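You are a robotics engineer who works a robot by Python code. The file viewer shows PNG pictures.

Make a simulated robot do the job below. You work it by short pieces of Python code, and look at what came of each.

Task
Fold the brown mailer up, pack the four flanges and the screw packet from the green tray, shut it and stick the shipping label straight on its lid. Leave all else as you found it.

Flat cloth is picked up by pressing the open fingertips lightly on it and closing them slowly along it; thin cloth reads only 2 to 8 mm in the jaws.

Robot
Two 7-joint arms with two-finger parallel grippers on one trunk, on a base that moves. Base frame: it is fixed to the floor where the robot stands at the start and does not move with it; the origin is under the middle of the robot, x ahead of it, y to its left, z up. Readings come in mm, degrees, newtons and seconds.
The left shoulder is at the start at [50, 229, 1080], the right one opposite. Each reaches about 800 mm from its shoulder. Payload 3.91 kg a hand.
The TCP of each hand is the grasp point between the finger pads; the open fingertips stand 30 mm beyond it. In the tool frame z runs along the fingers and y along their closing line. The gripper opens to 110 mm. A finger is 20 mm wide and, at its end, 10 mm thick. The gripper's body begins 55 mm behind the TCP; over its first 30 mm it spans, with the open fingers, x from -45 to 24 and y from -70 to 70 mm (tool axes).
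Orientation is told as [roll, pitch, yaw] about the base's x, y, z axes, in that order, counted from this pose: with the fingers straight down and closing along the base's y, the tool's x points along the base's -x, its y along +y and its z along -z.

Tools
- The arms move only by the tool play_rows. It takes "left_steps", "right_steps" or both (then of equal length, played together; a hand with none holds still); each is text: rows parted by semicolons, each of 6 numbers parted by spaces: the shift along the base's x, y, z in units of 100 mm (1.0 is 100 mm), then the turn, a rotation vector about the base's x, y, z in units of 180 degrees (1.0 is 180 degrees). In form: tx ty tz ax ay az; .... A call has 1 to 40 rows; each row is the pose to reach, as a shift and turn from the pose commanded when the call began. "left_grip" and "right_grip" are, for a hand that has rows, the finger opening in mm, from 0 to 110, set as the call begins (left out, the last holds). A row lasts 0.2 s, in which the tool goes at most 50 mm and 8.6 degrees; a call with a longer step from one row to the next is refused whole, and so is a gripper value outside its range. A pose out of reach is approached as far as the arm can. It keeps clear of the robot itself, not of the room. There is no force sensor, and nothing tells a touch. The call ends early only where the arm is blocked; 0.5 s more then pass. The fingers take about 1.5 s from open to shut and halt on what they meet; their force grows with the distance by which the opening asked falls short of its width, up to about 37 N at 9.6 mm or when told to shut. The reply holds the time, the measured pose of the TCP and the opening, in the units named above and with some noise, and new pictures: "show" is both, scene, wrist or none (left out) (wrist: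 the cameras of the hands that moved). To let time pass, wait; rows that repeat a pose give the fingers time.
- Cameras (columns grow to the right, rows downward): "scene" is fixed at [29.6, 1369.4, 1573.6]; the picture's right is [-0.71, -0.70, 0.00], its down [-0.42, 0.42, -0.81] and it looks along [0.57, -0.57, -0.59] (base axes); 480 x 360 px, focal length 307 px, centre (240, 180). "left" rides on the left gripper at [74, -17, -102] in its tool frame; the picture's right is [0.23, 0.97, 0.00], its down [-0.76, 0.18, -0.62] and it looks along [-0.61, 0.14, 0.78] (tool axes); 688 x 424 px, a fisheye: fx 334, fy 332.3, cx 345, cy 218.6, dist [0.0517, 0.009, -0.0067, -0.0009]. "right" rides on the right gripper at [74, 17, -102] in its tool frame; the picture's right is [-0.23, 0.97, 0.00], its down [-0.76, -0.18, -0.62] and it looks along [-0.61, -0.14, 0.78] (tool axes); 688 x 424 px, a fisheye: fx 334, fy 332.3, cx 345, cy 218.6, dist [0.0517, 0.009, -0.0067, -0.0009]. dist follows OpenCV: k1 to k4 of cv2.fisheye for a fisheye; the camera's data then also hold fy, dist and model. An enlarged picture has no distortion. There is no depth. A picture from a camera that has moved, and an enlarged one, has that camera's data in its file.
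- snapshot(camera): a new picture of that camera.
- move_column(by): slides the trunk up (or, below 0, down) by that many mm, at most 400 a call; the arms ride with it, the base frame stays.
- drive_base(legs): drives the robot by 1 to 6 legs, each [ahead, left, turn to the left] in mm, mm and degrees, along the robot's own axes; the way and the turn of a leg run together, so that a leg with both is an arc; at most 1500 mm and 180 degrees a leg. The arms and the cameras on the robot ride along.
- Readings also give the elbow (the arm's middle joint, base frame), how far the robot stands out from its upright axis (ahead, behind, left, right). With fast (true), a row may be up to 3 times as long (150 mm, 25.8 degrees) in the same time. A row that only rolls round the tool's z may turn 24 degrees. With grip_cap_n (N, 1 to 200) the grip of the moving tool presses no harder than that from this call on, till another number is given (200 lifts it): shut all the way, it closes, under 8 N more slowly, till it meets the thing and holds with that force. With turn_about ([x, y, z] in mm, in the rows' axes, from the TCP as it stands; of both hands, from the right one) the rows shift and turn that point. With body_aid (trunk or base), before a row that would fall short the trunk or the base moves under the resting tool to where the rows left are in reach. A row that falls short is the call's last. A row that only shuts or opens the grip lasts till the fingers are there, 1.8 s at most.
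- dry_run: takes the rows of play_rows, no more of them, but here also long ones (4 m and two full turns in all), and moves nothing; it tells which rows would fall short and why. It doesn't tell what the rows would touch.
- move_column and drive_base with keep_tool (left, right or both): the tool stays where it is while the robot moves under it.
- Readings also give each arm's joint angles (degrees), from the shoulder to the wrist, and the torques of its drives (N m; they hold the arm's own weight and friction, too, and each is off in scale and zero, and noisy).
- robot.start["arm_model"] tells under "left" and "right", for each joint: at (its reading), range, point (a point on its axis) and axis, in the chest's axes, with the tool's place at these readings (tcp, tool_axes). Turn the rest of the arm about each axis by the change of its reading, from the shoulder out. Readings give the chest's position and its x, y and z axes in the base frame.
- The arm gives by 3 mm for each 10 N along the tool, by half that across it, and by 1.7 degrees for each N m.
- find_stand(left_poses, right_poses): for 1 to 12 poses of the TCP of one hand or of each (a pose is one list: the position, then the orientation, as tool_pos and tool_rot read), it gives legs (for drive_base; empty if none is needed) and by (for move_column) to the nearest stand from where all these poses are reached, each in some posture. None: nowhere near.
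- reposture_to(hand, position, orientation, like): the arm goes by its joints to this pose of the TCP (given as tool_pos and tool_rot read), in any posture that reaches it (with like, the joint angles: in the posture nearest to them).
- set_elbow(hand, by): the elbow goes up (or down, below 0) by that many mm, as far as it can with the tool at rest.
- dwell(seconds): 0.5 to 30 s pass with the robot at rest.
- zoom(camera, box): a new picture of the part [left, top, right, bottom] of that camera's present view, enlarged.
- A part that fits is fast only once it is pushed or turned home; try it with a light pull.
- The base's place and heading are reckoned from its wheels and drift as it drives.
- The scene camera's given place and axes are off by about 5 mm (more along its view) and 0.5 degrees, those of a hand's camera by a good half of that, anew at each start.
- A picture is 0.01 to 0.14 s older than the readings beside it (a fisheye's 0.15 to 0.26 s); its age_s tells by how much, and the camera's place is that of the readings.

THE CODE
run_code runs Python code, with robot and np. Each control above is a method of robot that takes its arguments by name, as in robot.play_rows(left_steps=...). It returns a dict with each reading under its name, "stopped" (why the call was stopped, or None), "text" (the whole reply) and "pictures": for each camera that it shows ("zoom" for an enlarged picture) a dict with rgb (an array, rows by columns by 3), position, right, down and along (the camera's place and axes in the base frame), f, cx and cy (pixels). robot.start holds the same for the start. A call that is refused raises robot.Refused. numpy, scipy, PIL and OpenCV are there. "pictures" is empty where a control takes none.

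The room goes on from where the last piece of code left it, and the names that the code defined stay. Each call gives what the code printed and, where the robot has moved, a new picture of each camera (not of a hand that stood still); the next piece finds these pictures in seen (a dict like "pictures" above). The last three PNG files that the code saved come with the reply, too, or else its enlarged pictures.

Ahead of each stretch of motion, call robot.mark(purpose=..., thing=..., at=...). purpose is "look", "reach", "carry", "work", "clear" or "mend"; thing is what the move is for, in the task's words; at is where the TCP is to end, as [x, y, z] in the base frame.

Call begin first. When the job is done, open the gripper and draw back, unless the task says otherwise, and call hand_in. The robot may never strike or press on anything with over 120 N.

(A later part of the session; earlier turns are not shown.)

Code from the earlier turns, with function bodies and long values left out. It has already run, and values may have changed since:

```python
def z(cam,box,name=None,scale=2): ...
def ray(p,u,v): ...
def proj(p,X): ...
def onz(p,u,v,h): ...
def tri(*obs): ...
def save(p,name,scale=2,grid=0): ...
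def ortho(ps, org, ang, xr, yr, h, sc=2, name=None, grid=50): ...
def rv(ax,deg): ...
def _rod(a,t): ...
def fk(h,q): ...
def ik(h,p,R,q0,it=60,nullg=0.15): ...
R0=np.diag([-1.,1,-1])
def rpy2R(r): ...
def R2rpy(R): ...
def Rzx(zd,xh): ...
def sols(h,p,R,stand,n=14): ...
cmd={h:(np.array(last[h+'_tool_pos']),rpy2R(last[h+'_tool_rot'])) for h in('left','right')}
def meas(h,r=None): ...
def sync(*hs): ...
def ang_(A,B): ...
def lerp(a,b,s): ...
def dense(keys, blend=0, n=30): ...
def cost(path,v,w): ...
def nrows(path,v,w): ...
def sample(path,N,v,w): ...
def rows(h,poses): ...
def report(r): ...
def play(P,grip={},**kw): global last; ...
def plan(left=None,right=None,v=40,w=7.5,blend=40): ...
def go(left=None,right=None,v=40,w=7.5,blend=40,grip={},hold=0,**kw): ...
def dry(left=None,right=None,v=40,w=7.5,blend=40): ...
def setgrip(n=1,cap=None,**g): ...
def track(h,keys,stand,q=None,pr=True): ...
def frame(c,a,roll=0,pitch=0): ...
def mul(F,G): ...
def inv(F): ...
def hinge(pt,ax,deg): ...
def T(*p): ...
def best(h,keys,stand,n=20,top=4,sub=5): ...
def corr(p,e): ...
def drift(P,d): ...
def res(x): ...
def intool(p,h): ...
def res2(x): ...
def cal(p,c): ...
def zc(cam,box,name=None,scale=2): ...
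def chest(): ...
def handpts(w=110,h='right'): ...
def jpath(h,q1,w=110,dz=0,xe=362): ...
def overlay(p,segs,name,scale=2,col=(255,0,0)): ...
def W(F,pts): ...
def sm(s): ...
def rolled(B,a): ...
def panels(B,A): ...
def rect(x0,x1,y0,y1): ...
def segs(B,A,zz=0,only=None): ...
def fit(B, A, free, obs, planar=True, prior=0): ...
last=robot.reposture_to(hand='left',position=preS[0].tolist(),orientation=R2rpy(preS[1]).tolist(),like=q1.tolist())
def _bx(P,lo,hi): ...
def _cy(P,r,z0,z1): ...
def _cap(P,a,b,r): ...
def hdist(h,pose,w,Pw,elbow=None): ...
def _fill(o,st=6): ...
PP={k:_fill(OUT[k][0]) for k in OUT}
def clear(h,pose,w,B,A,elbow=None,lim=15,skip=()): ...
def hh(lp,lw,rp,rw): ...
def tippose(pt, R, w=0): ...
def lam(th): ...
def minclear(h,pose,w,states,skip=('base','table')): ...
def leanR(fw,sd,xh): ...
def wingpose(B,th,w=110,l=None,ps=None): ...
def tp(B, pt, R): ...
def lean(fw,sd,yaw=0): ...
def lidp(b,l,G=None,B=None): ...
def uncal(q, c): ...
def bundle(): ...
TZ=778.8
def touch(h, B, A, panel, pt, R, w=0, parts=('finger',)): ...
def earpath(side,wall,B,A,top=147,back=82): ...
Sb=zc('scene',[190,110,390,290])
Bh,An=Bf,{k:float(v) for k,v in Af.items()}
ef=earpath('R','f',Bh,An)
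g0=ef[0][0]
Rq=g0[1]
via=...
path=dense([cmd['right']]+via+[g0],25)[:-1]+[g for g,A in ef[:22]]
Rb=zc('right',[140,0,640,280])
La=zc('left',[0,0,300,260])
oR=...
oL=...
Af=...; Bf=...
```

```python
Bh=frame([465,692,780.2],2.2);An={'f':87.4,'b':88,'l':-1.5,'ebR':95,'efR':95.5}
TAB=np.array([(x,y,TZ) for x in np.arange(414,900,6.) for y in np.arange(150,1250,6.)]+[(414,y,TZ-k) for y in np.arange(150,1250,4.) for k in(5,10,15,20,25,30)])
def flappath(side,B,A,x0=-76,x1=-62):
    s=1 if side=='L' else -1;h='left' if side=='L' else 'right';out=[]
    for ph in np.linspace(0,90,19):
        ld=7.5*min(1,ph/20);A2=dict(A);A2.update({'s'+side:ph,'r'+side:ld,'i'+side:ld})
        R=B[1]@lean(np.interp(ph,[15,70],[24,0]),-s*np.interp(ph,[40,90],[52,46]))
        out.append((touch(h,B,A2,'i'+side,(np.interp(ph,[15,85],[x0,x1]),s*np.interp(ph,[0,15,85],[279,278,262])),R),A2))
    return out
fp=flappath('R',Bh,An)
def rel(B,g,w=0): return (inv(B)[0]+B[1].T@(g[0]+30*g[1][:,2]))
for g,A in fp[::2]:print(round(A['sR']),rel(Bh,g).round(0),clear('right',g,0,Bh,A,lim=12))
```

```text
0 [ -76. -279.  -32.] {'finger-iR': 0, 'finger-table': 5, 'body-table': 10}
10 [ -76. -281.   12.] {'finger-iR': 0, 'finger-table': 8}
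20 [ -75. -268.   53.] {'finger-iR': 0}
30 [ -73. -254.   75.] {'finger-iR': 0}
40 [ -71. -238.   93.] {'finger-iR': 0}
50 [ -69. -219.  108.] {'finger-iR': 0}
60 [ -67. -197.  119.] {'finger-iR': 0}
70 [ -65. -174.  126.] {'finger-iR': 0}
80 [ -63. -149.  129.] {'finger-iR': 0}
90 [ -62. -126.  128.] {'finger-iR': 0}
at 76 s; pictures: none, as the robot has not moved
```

```python
g0=fp[0][0];Rq=Bh[1].T@g0[1]
via=[tp(Bh,[-62,-262,30],lean(16,45)),tp(Bh,[-88,-326,8],Rq),tp(Bh,[-83,-306,-30],Rq),(g0[0]-[1,0,5],g0[1])]
for g in plan(right=via,blend=18,v=24)['right']:print(rel(Bh,g).round(0),clear('right',g,0,Bh,An,lim=10))
dry(right=via+[g for g,A in fp],blend=0)
```

```text
[ -33. -159.   20.] {}
[ -38. -177.   22.] {}
[ -44. -197.   24.] {}
[ -50. -218.   26.] {}
[ -55. -239.   28.] {}
[ -62. -260.   28.] {}
[ -69. -279.   24.] {}
[ -77. -298.   18.] {}
[ -84. -316.   11.] {}
[ -86. -317.   -9.] {}
[ -83. -305.  -27.] {}
[ -79. -288.  -34.] {'finger-iR': 8, 'finger-table': 7, 'body-table': 8}
[ -77. -279.  -37.] {'finger-iR': 4, 'finger-table': 6, 'body-table': 5}
15 rows: every row is in reach
at 76 s; pictures: scene
```

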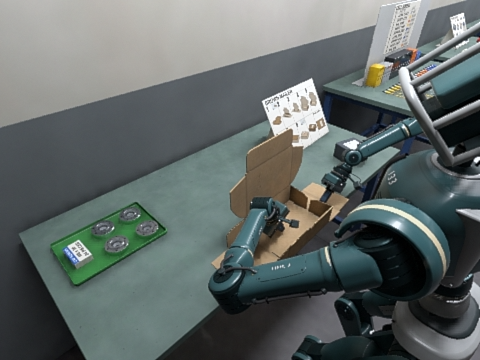

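```python
fp=flappath('R',Bh,An,x0=-77.5);g0=fp[0][0]
via[-1]=(g0[0]-[0,0,3],g0[1])
robot.mark(purpose='reach',thing='right side flap of the brown mailer',at=via[-1][0].round().tolist())
c=cmd['left']
go(right=via,left=[(c[0]-[0,0,2.5],c[1])],blend=18,v=26)
Rb=zc('right',[200,20,560,280]);overlay(Rb,segs(Bh,An),'b.png',2)
```

```text
t 79.1 stopped None
  left [473.4 731.  811.8] err [0.4 0.2 6.7] 0.3deg w 0.1 q [  54   36  -77  103 -104   56 -121]
  right [391.4 387.2 763.1] err [ 0.2  0.1 -0. ] 0.2deg w 0.0 q [  62   81 -112   99  164  -36  -45]
at 79 s; pictures: scene, right, b.png
```

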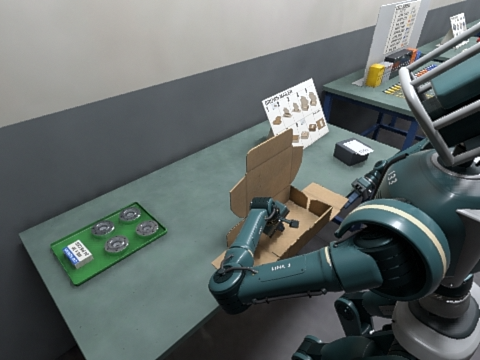

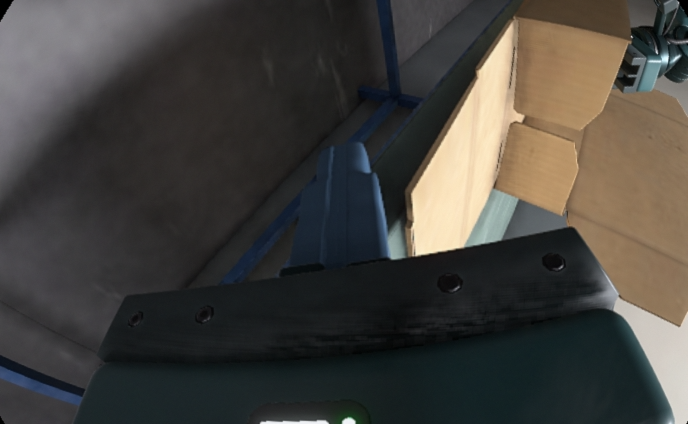

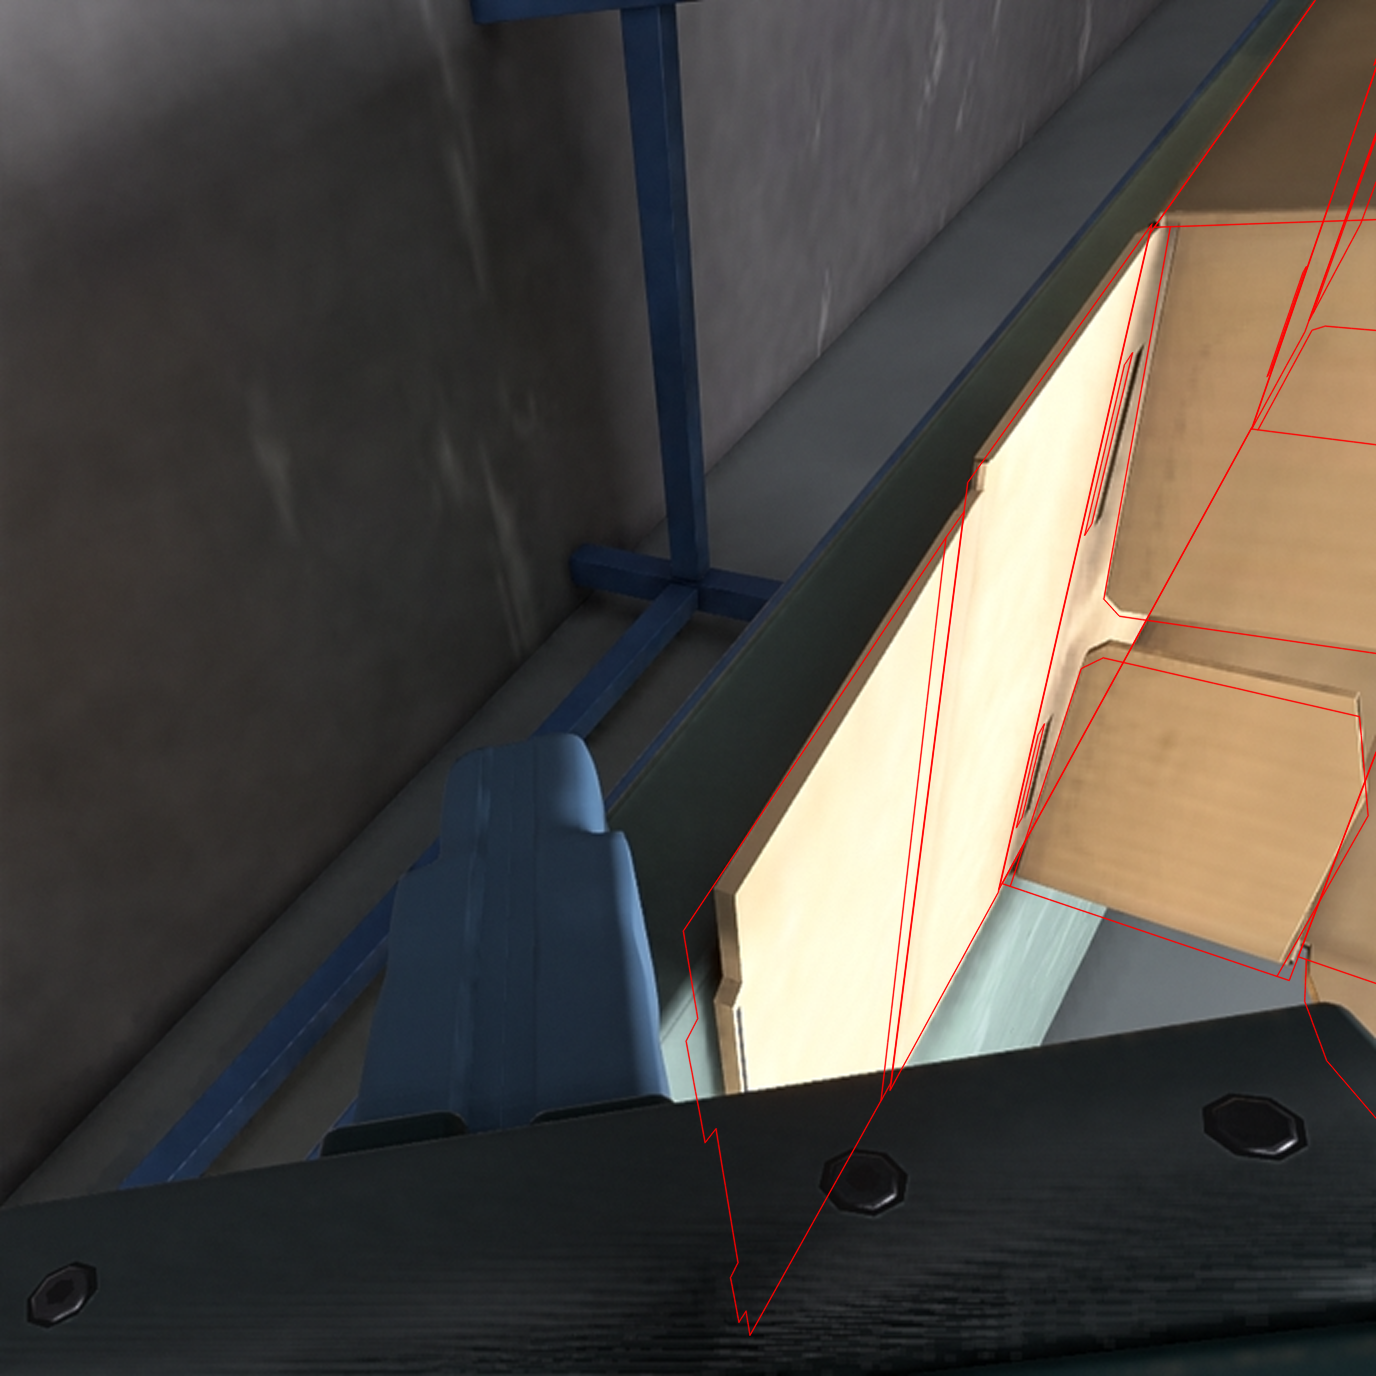

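```python
BR=frame([465,695,780.2],2.2)
fp=flappath('R',BR,An,x0=-77)
robot.mark(purpose='work',thing='right side wall of the brown mailer',at=fp[-1][0][0].round().tolist())
dry(right=[g for g,A in fp],v=22)
go(right=[g for g,A in fp],v=22,w=6)
Rb=zc('right',[140,0,640,280]);overlay(Rb,segs(BR,fp[-1][1]),'b.png',2)
La=zc('left',[0,0,300,260]);overlay(La,segs(Bh,fp[-1][1]),'c.png',2)
Sb=zc('scene',[230,140,370,260]);overlay(Sb,segs(Bh,fp[-1][1]),'a.png',3)
```

```text
14 rows: every row is in reach
t 82.4 stopped None
  left [473.8 730.8 811.9] err [ 0.8 -0.   6.8] 0.4deg w 0.1 q [  54   36  -77  103 -104   56 -121]
  right [409.3 544.  930.6] err [ 0.6 -0.8  1.3] 0.1deg w 0.0 q [ 80  72 -95 123 118 -48  32]
at 82 s; pictures: scene, right, b.png, c.png, a.png
```

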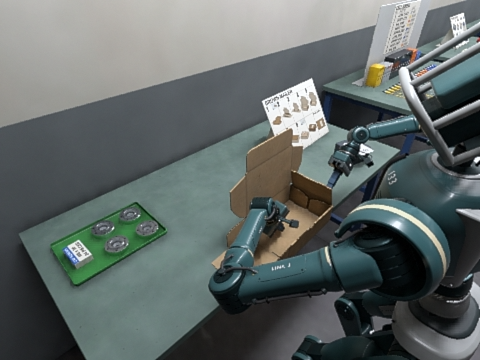

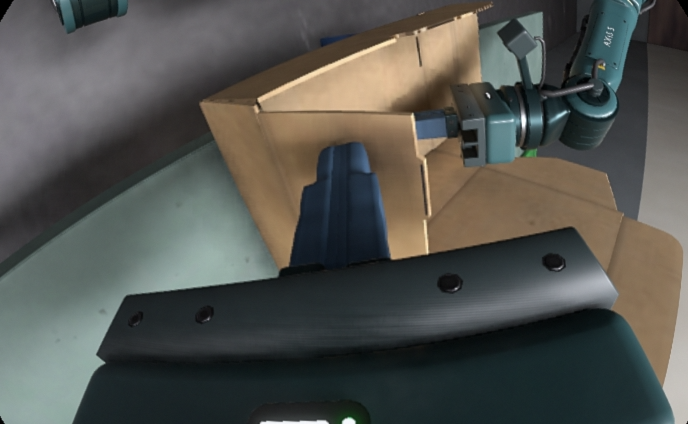

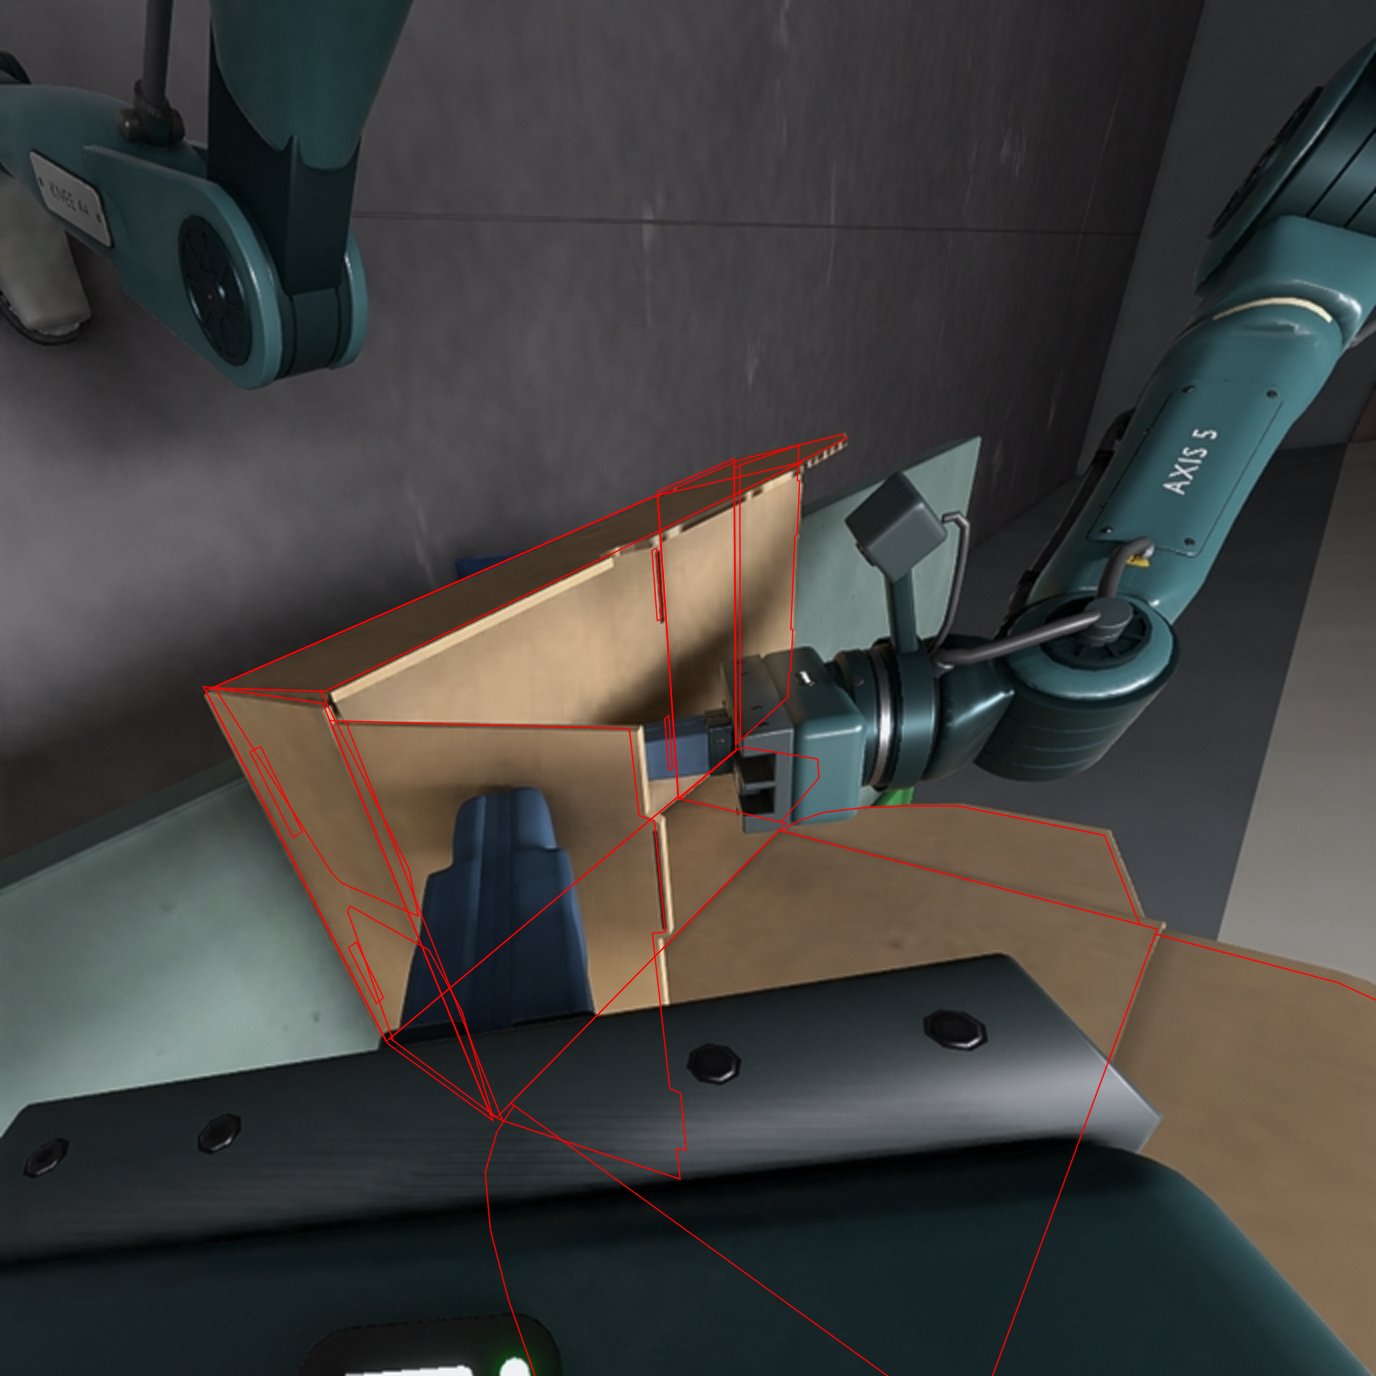

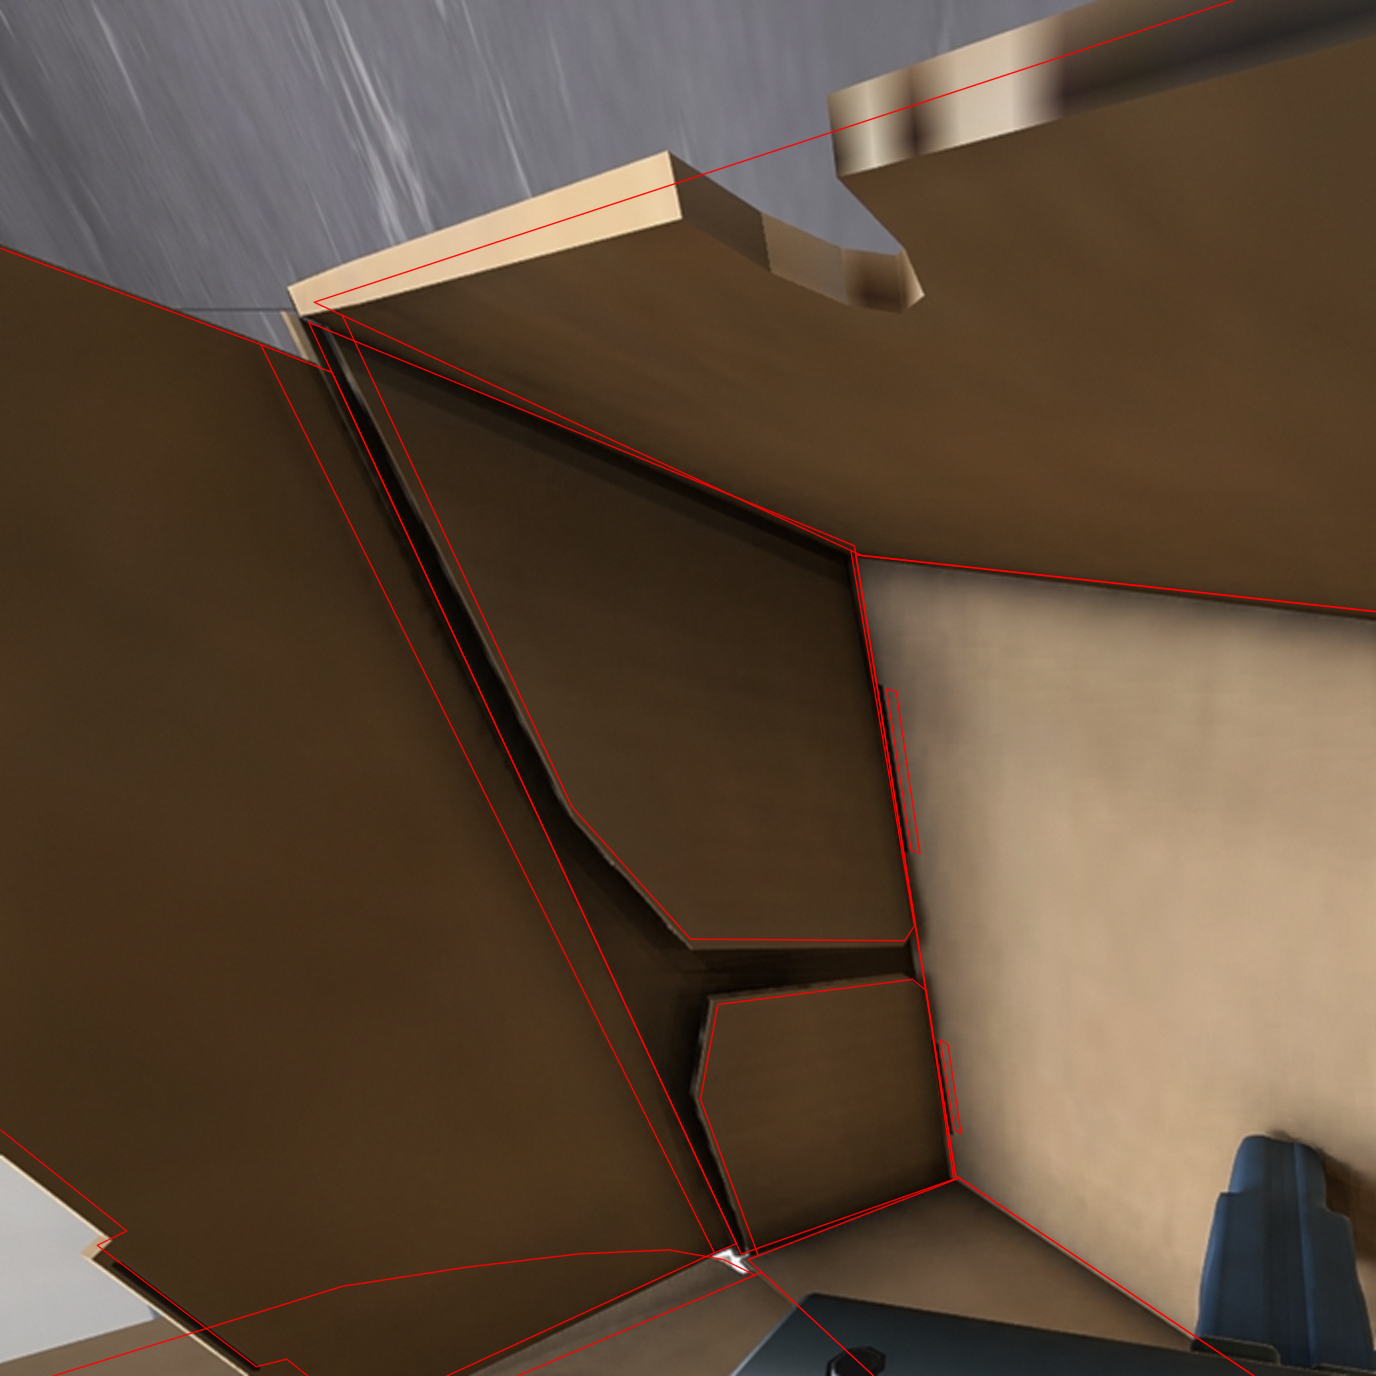

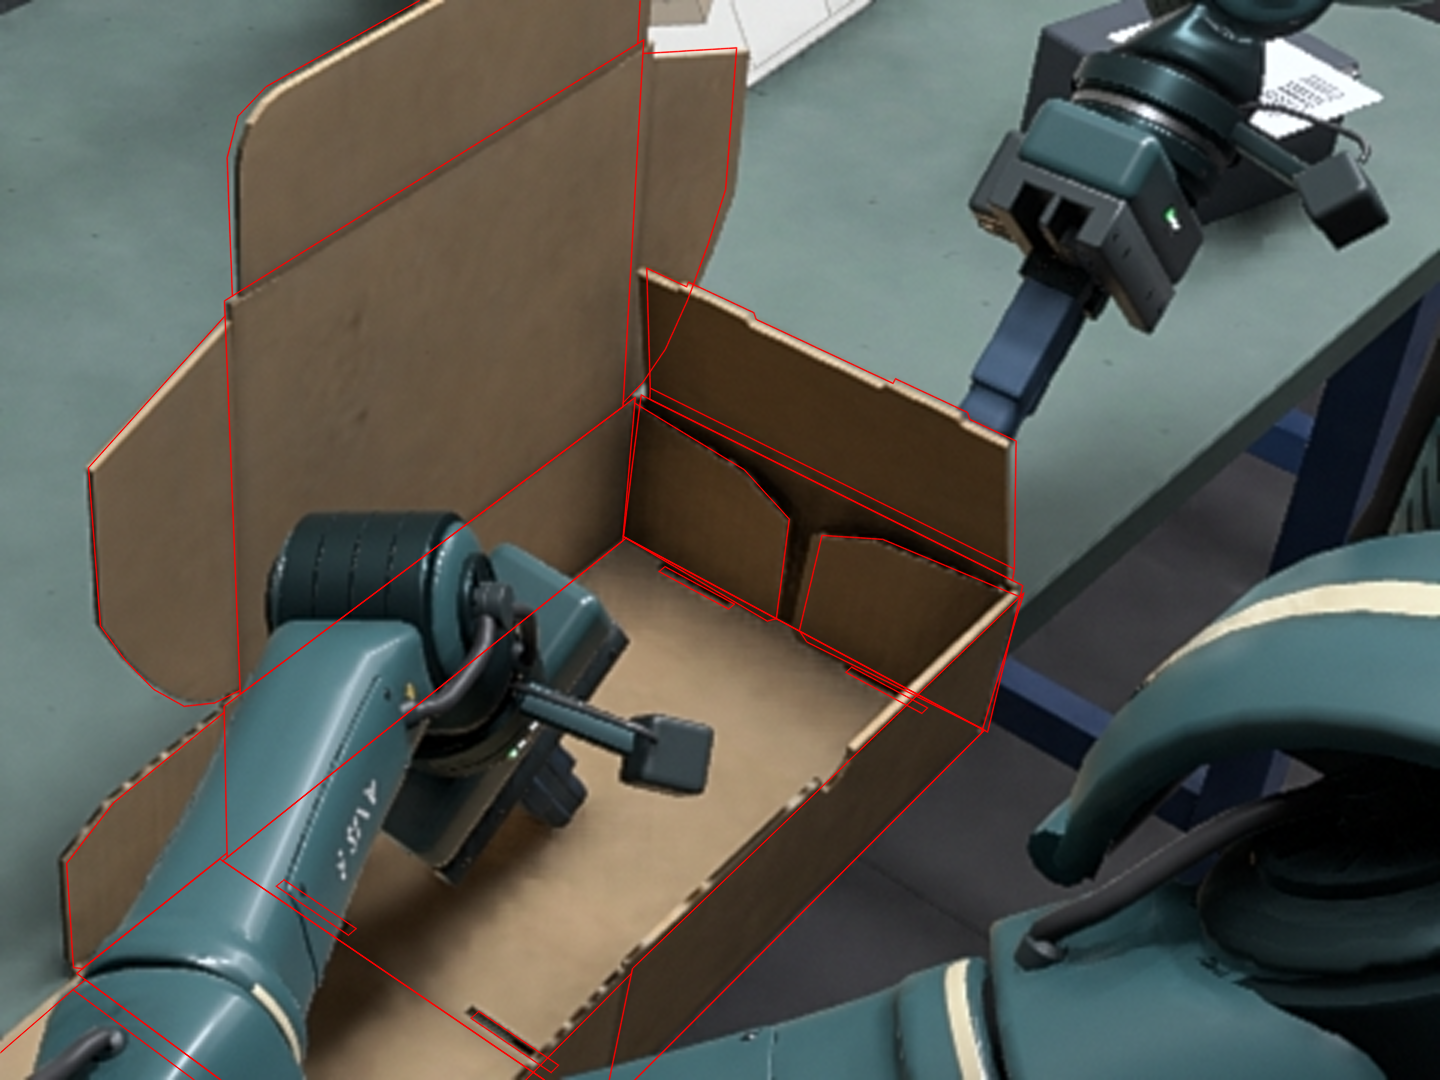

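```python
def calip(side,B,A,Phi,beta,gap,w,x):
    # outer pad's tip 'gap' outside the outer wall; sink until the inner finger meets the inner wall
    s=1 if side=='L' else -1;h='left' if side=='L' else 'right'
    A2=dict(A);A2.update({'s'+side:90,'r'+side:(Phi-90)/2,'i'+side:(Phi-90)/2})
    R=lean(0,-s*beta);cin=R[:,1]*np.sign(-s*R[1,1]);Pw=W(panels(B,A2)['i'+side],PP['i'+side])
    mk=lambda zz:mul(B,(np.array([x,s*(134.9+gap),zz])+cin*w/2-30*R[:,2],R))
    zz=150.
    for i in range(60):
        P=(Pw-mk(zz)[0])@mk(zz)[1];P[:,1]*=np.sign(-s*R[1,1])
        g=_bx(P,[-10,w/2,5],[10,w/2+9,30]).min()-1.4
        if g<.1:break
        zz-=g
    return mk(zz),A2
def rollA(side,B,A,x0=-62,x1=-58):
    K=[calip(side,B,A,Ph,np.interp(Ph,[140,180,212],[35,22,8]),np.interp(Ph,[140,170,190,212],[9,5,2,.5]),58,np.interp(Ph,[140,212],[x0,x1])) for Ph in np.linspace(140,212,13)]
    return K
ra=rollA('R',BR,An)
print(rel(BR,cmd['right']))
for g,A in ra[::2]:print(round(90+2*A['rR']),rel(BR,g).round(0),clear('right',g,58,BR,A,lim=12),hh(cmd['left'],0,g,58))
def final(side,B,x,zt=18):
    s=1 if side=='L' else -1;return tp(B,[x,s*130.3,zt],R0)
dry(right=[g for g,A in ra]+[final('R',BR,-58)],blend=0)
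```

```text
[ -62.   -126.3   128.26]
140 [ -62. -120.  100.] {'finger-sR': 10, 'finger-rR': 10, 'finger-iR': 0} 115
152 [ -61. -117.   91.] {'finger-sR': 8, 'finger-rR': 8, 'finger-iR': 0} 110
164 [ -61. -115.   84.] {'finger-efR': 11, 'finger-sR': 6, 'finger-rR': 9, 'finger-iR': 0} 105
176 [ -60. -112.   77.] {'finger-efR': 9, 'finger-sR': 4, 'finger-rR': 9, 'finger-iR': 0} 102
188 [ -59. -110.   68.] {'finger-efR': 7, 'finger-sR': 3, 'finger-rR': 8, 'finger-iR': 0} 100
200 [ -59. -108.   58.] {'finger-efR': 6, 'finger-sR': 2, 'finger-rR': 8, 'finger-iR': 0} 97
212 [ -58. -107.   47.] {'finger-efR': 6, 'finger-sR': 1, 'finger-rR': 6, 'finger-iR': 0} 91
8 rows: every row is in reach
at 82 s; pictures: scene
```

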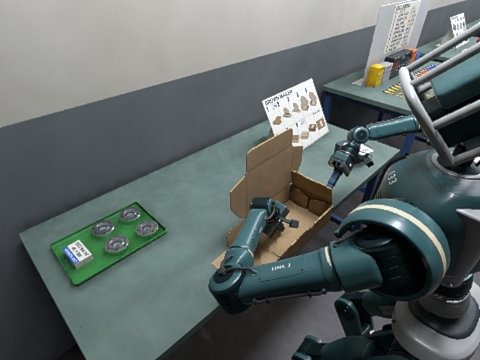

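```python
def rollrows(h,ra):
    c=cmd[h];d=[g for g,A in ra]
    return [lerp(c,d[0],s) for s in(.33,.66,1)]+sample(d,8,10,5)
robot.mark(purpose='work',thing='right side wall of the brown mailer',at=final('R',BR,-58)[0].round().tolist())
play({'right':rollrows('right',ra)},{'right':58})
print(last['right_joint torques'])
Rb=zc('right',[140,0,640,280]);overlay(Rb,segs(BR,ra[-1][1]),'b.png',2)
La=zc('left',[0,0,300,260],'c.png')
Sb=zc('scene',[260,150,360,240],'a.png',3)
```

```text
t 84.8 stopped None
  left [473.9 731.  811.9] err [0.9 0.2 6.8] 0.4deg w 0.1 q [  54   36  -77  103 -104   56 -121]
  right [411.  582.  858.8] err [-0.3  0.   1.9] 0.5deg w 58.6 q [  90   43 -109  122   81  -66   78]
[9.1, 0.27, 4.52, 0.12, 0.15, 0.6, -0.02]
at 85 s; pictures: scene, right, b.png, c.png, a.png
```

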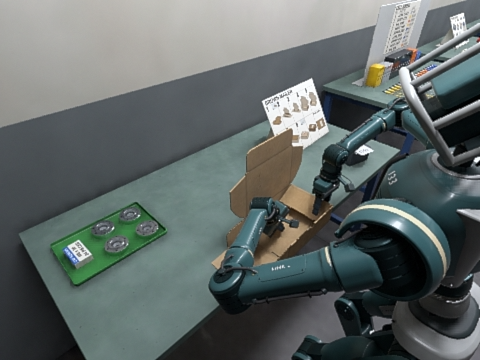

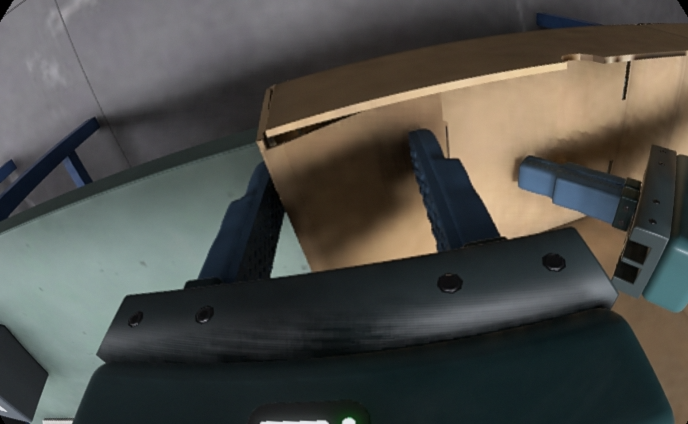

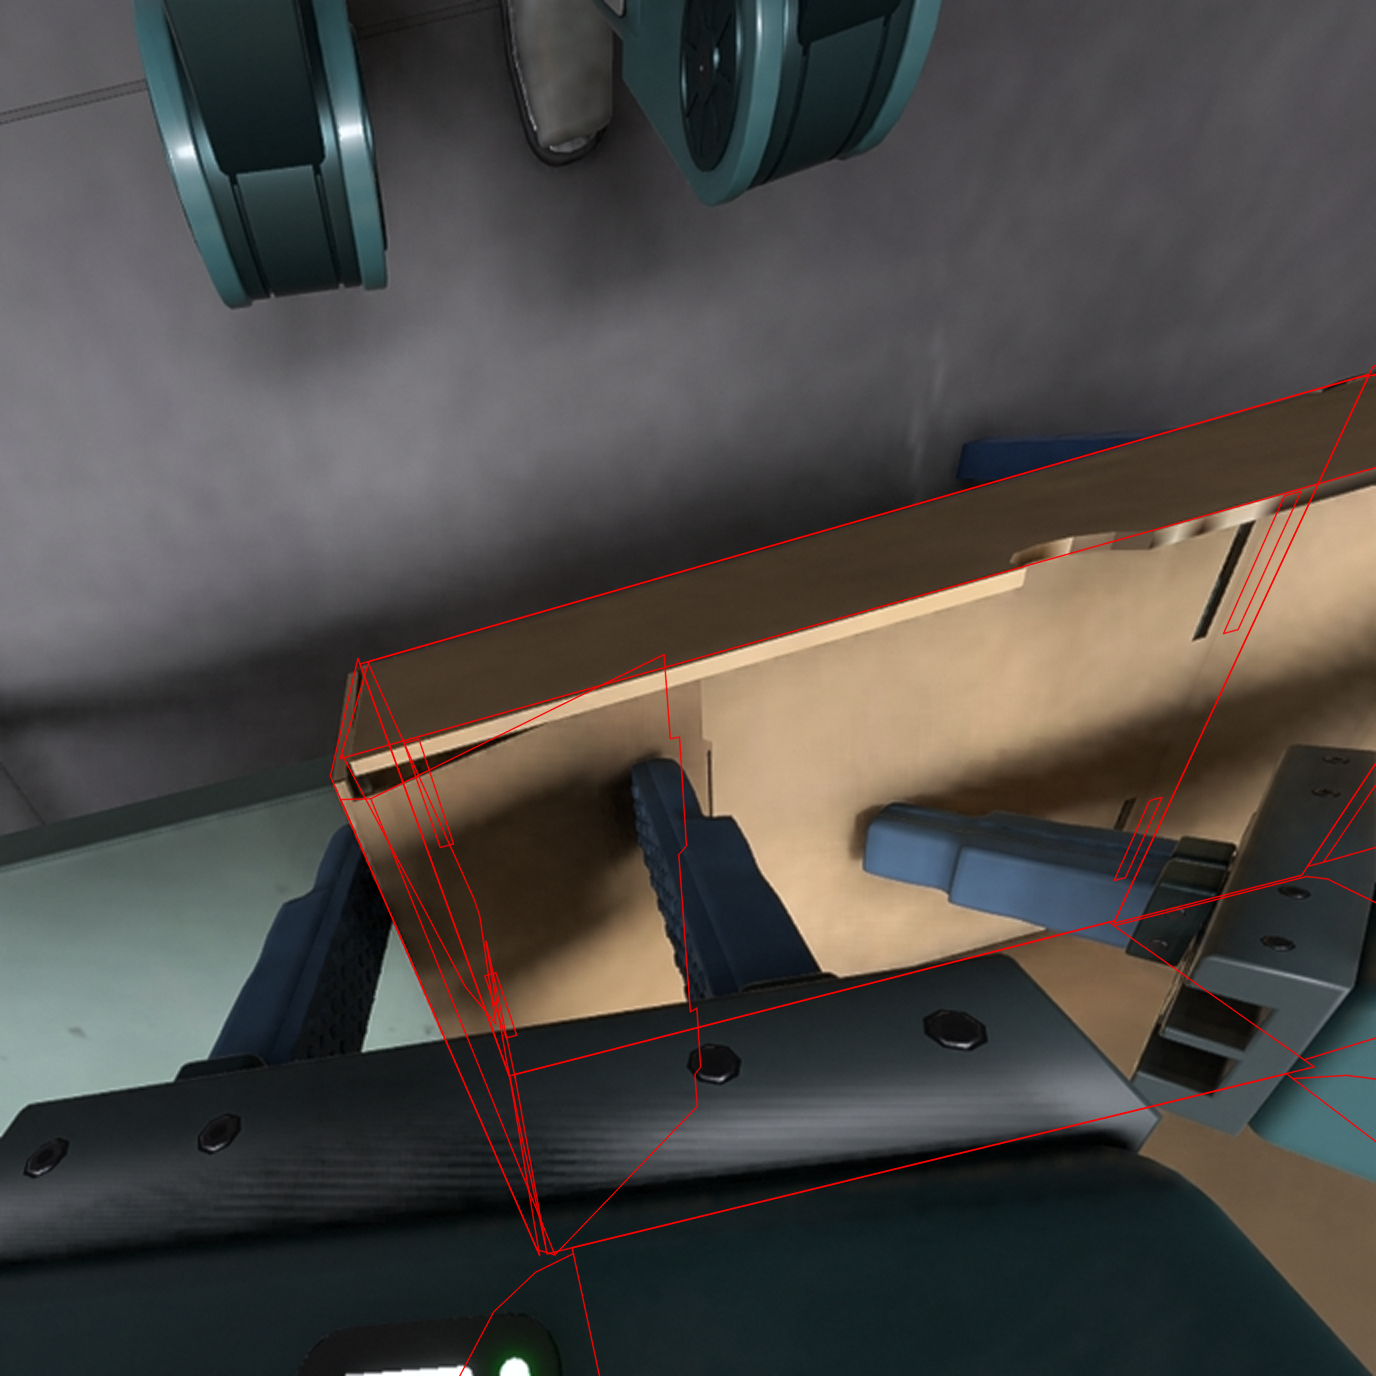

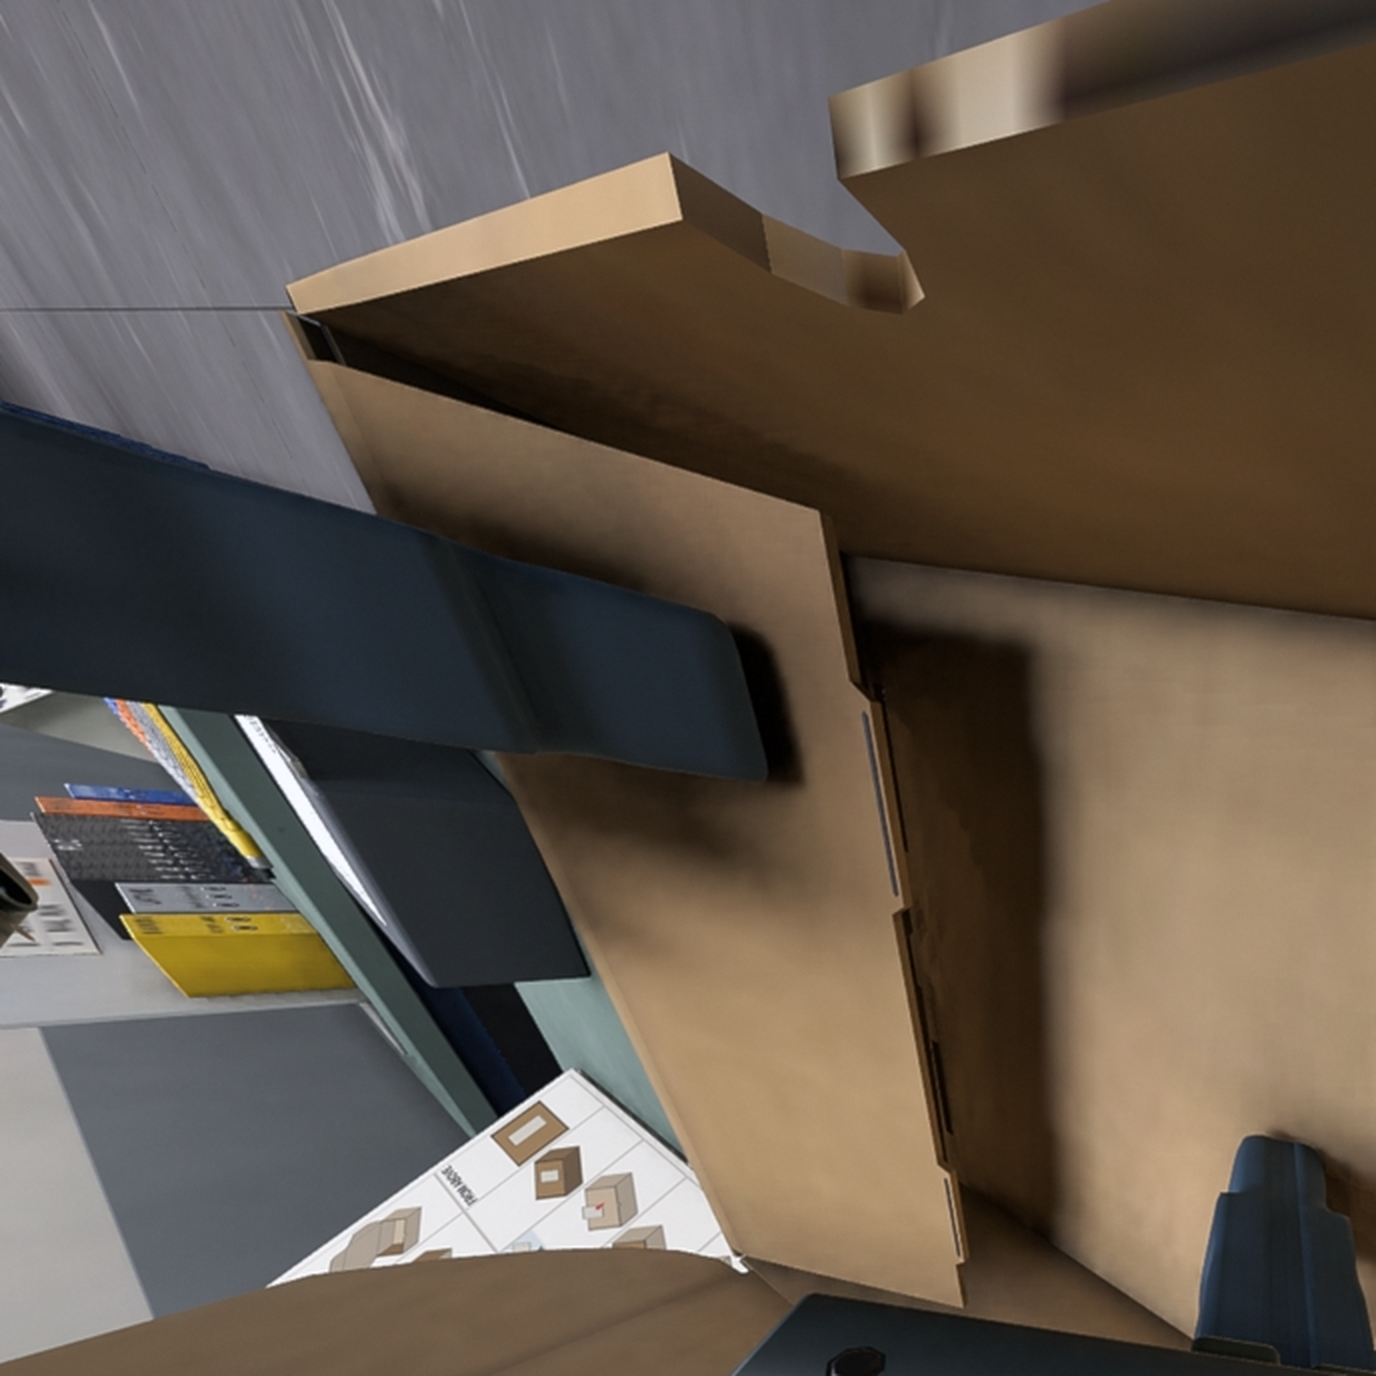

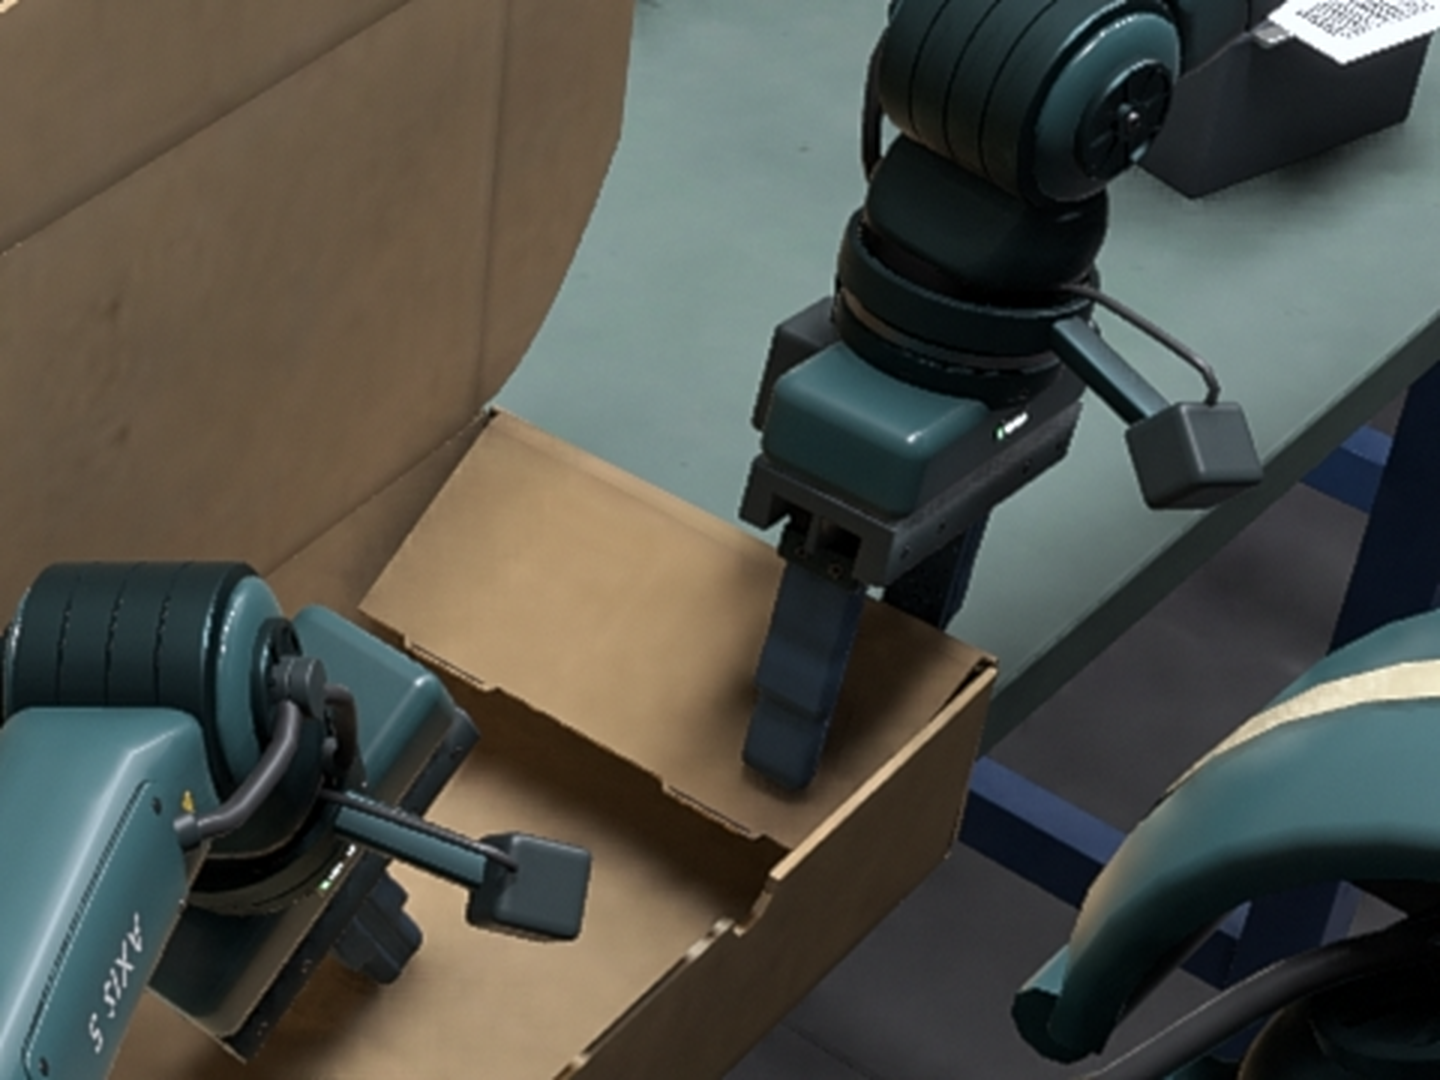

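```python
def closerows(side,B,x=-58):
    s=1 if side=='L' else -1;out=[]
    for Ph,be in((222,6),(232,4),(242,2),(252,0),(262,0),(270,0),(270,0)):
        a=np.radians(Ph-180);u=6.5+58*np.cos(a)+1.4;zz=79-58*np.sin(a)-1
        out.append(tp(B,[x,s*(133.5-(u-1.4)/2),zz-(u/2)*np.sin(np.radians(be))],lean(0,-s*be)))
    return out
cr=closerows('R',BR)
for g in cr:print(rel(BR,g).round(1))
play({'right':cr},{'right':0},grip_cap_n=7.5)
print(last['right_joint torques'])
La=zc('left',[0,0,300,260],'c.png')
Sb=zc('scene',[260,150,360,240],'a.png',3)
```

```text
[ -58.  -108.7   36.5]
[ -58.  -112.4   30.8]
[ -58.  -116.6   26.2]
[ -58.  -121.3   22.8]
[ -58.  -126.2   20.6]
[ -58.  -130.2   20. ]
[ -58.  -130.2   20. ]
t 86.8 stopped None
  left [474.4 730.  812.2] err [ 1.4 -0.8  7.1] 0.6deg w 0.1 q [  54   36  -77  103 -104   56 -121]
  right [412.  565.2 831.6] err [-0.   2.6  1.4] 0.4deg w 34.5 q [  88   40 -112  120   77  -70   80]
[10.42, 2.77, 3.27, -0.42, 0.21, -1.04, -0.11]
at 88 s; pictures: scene, right, c.png, a.png
```

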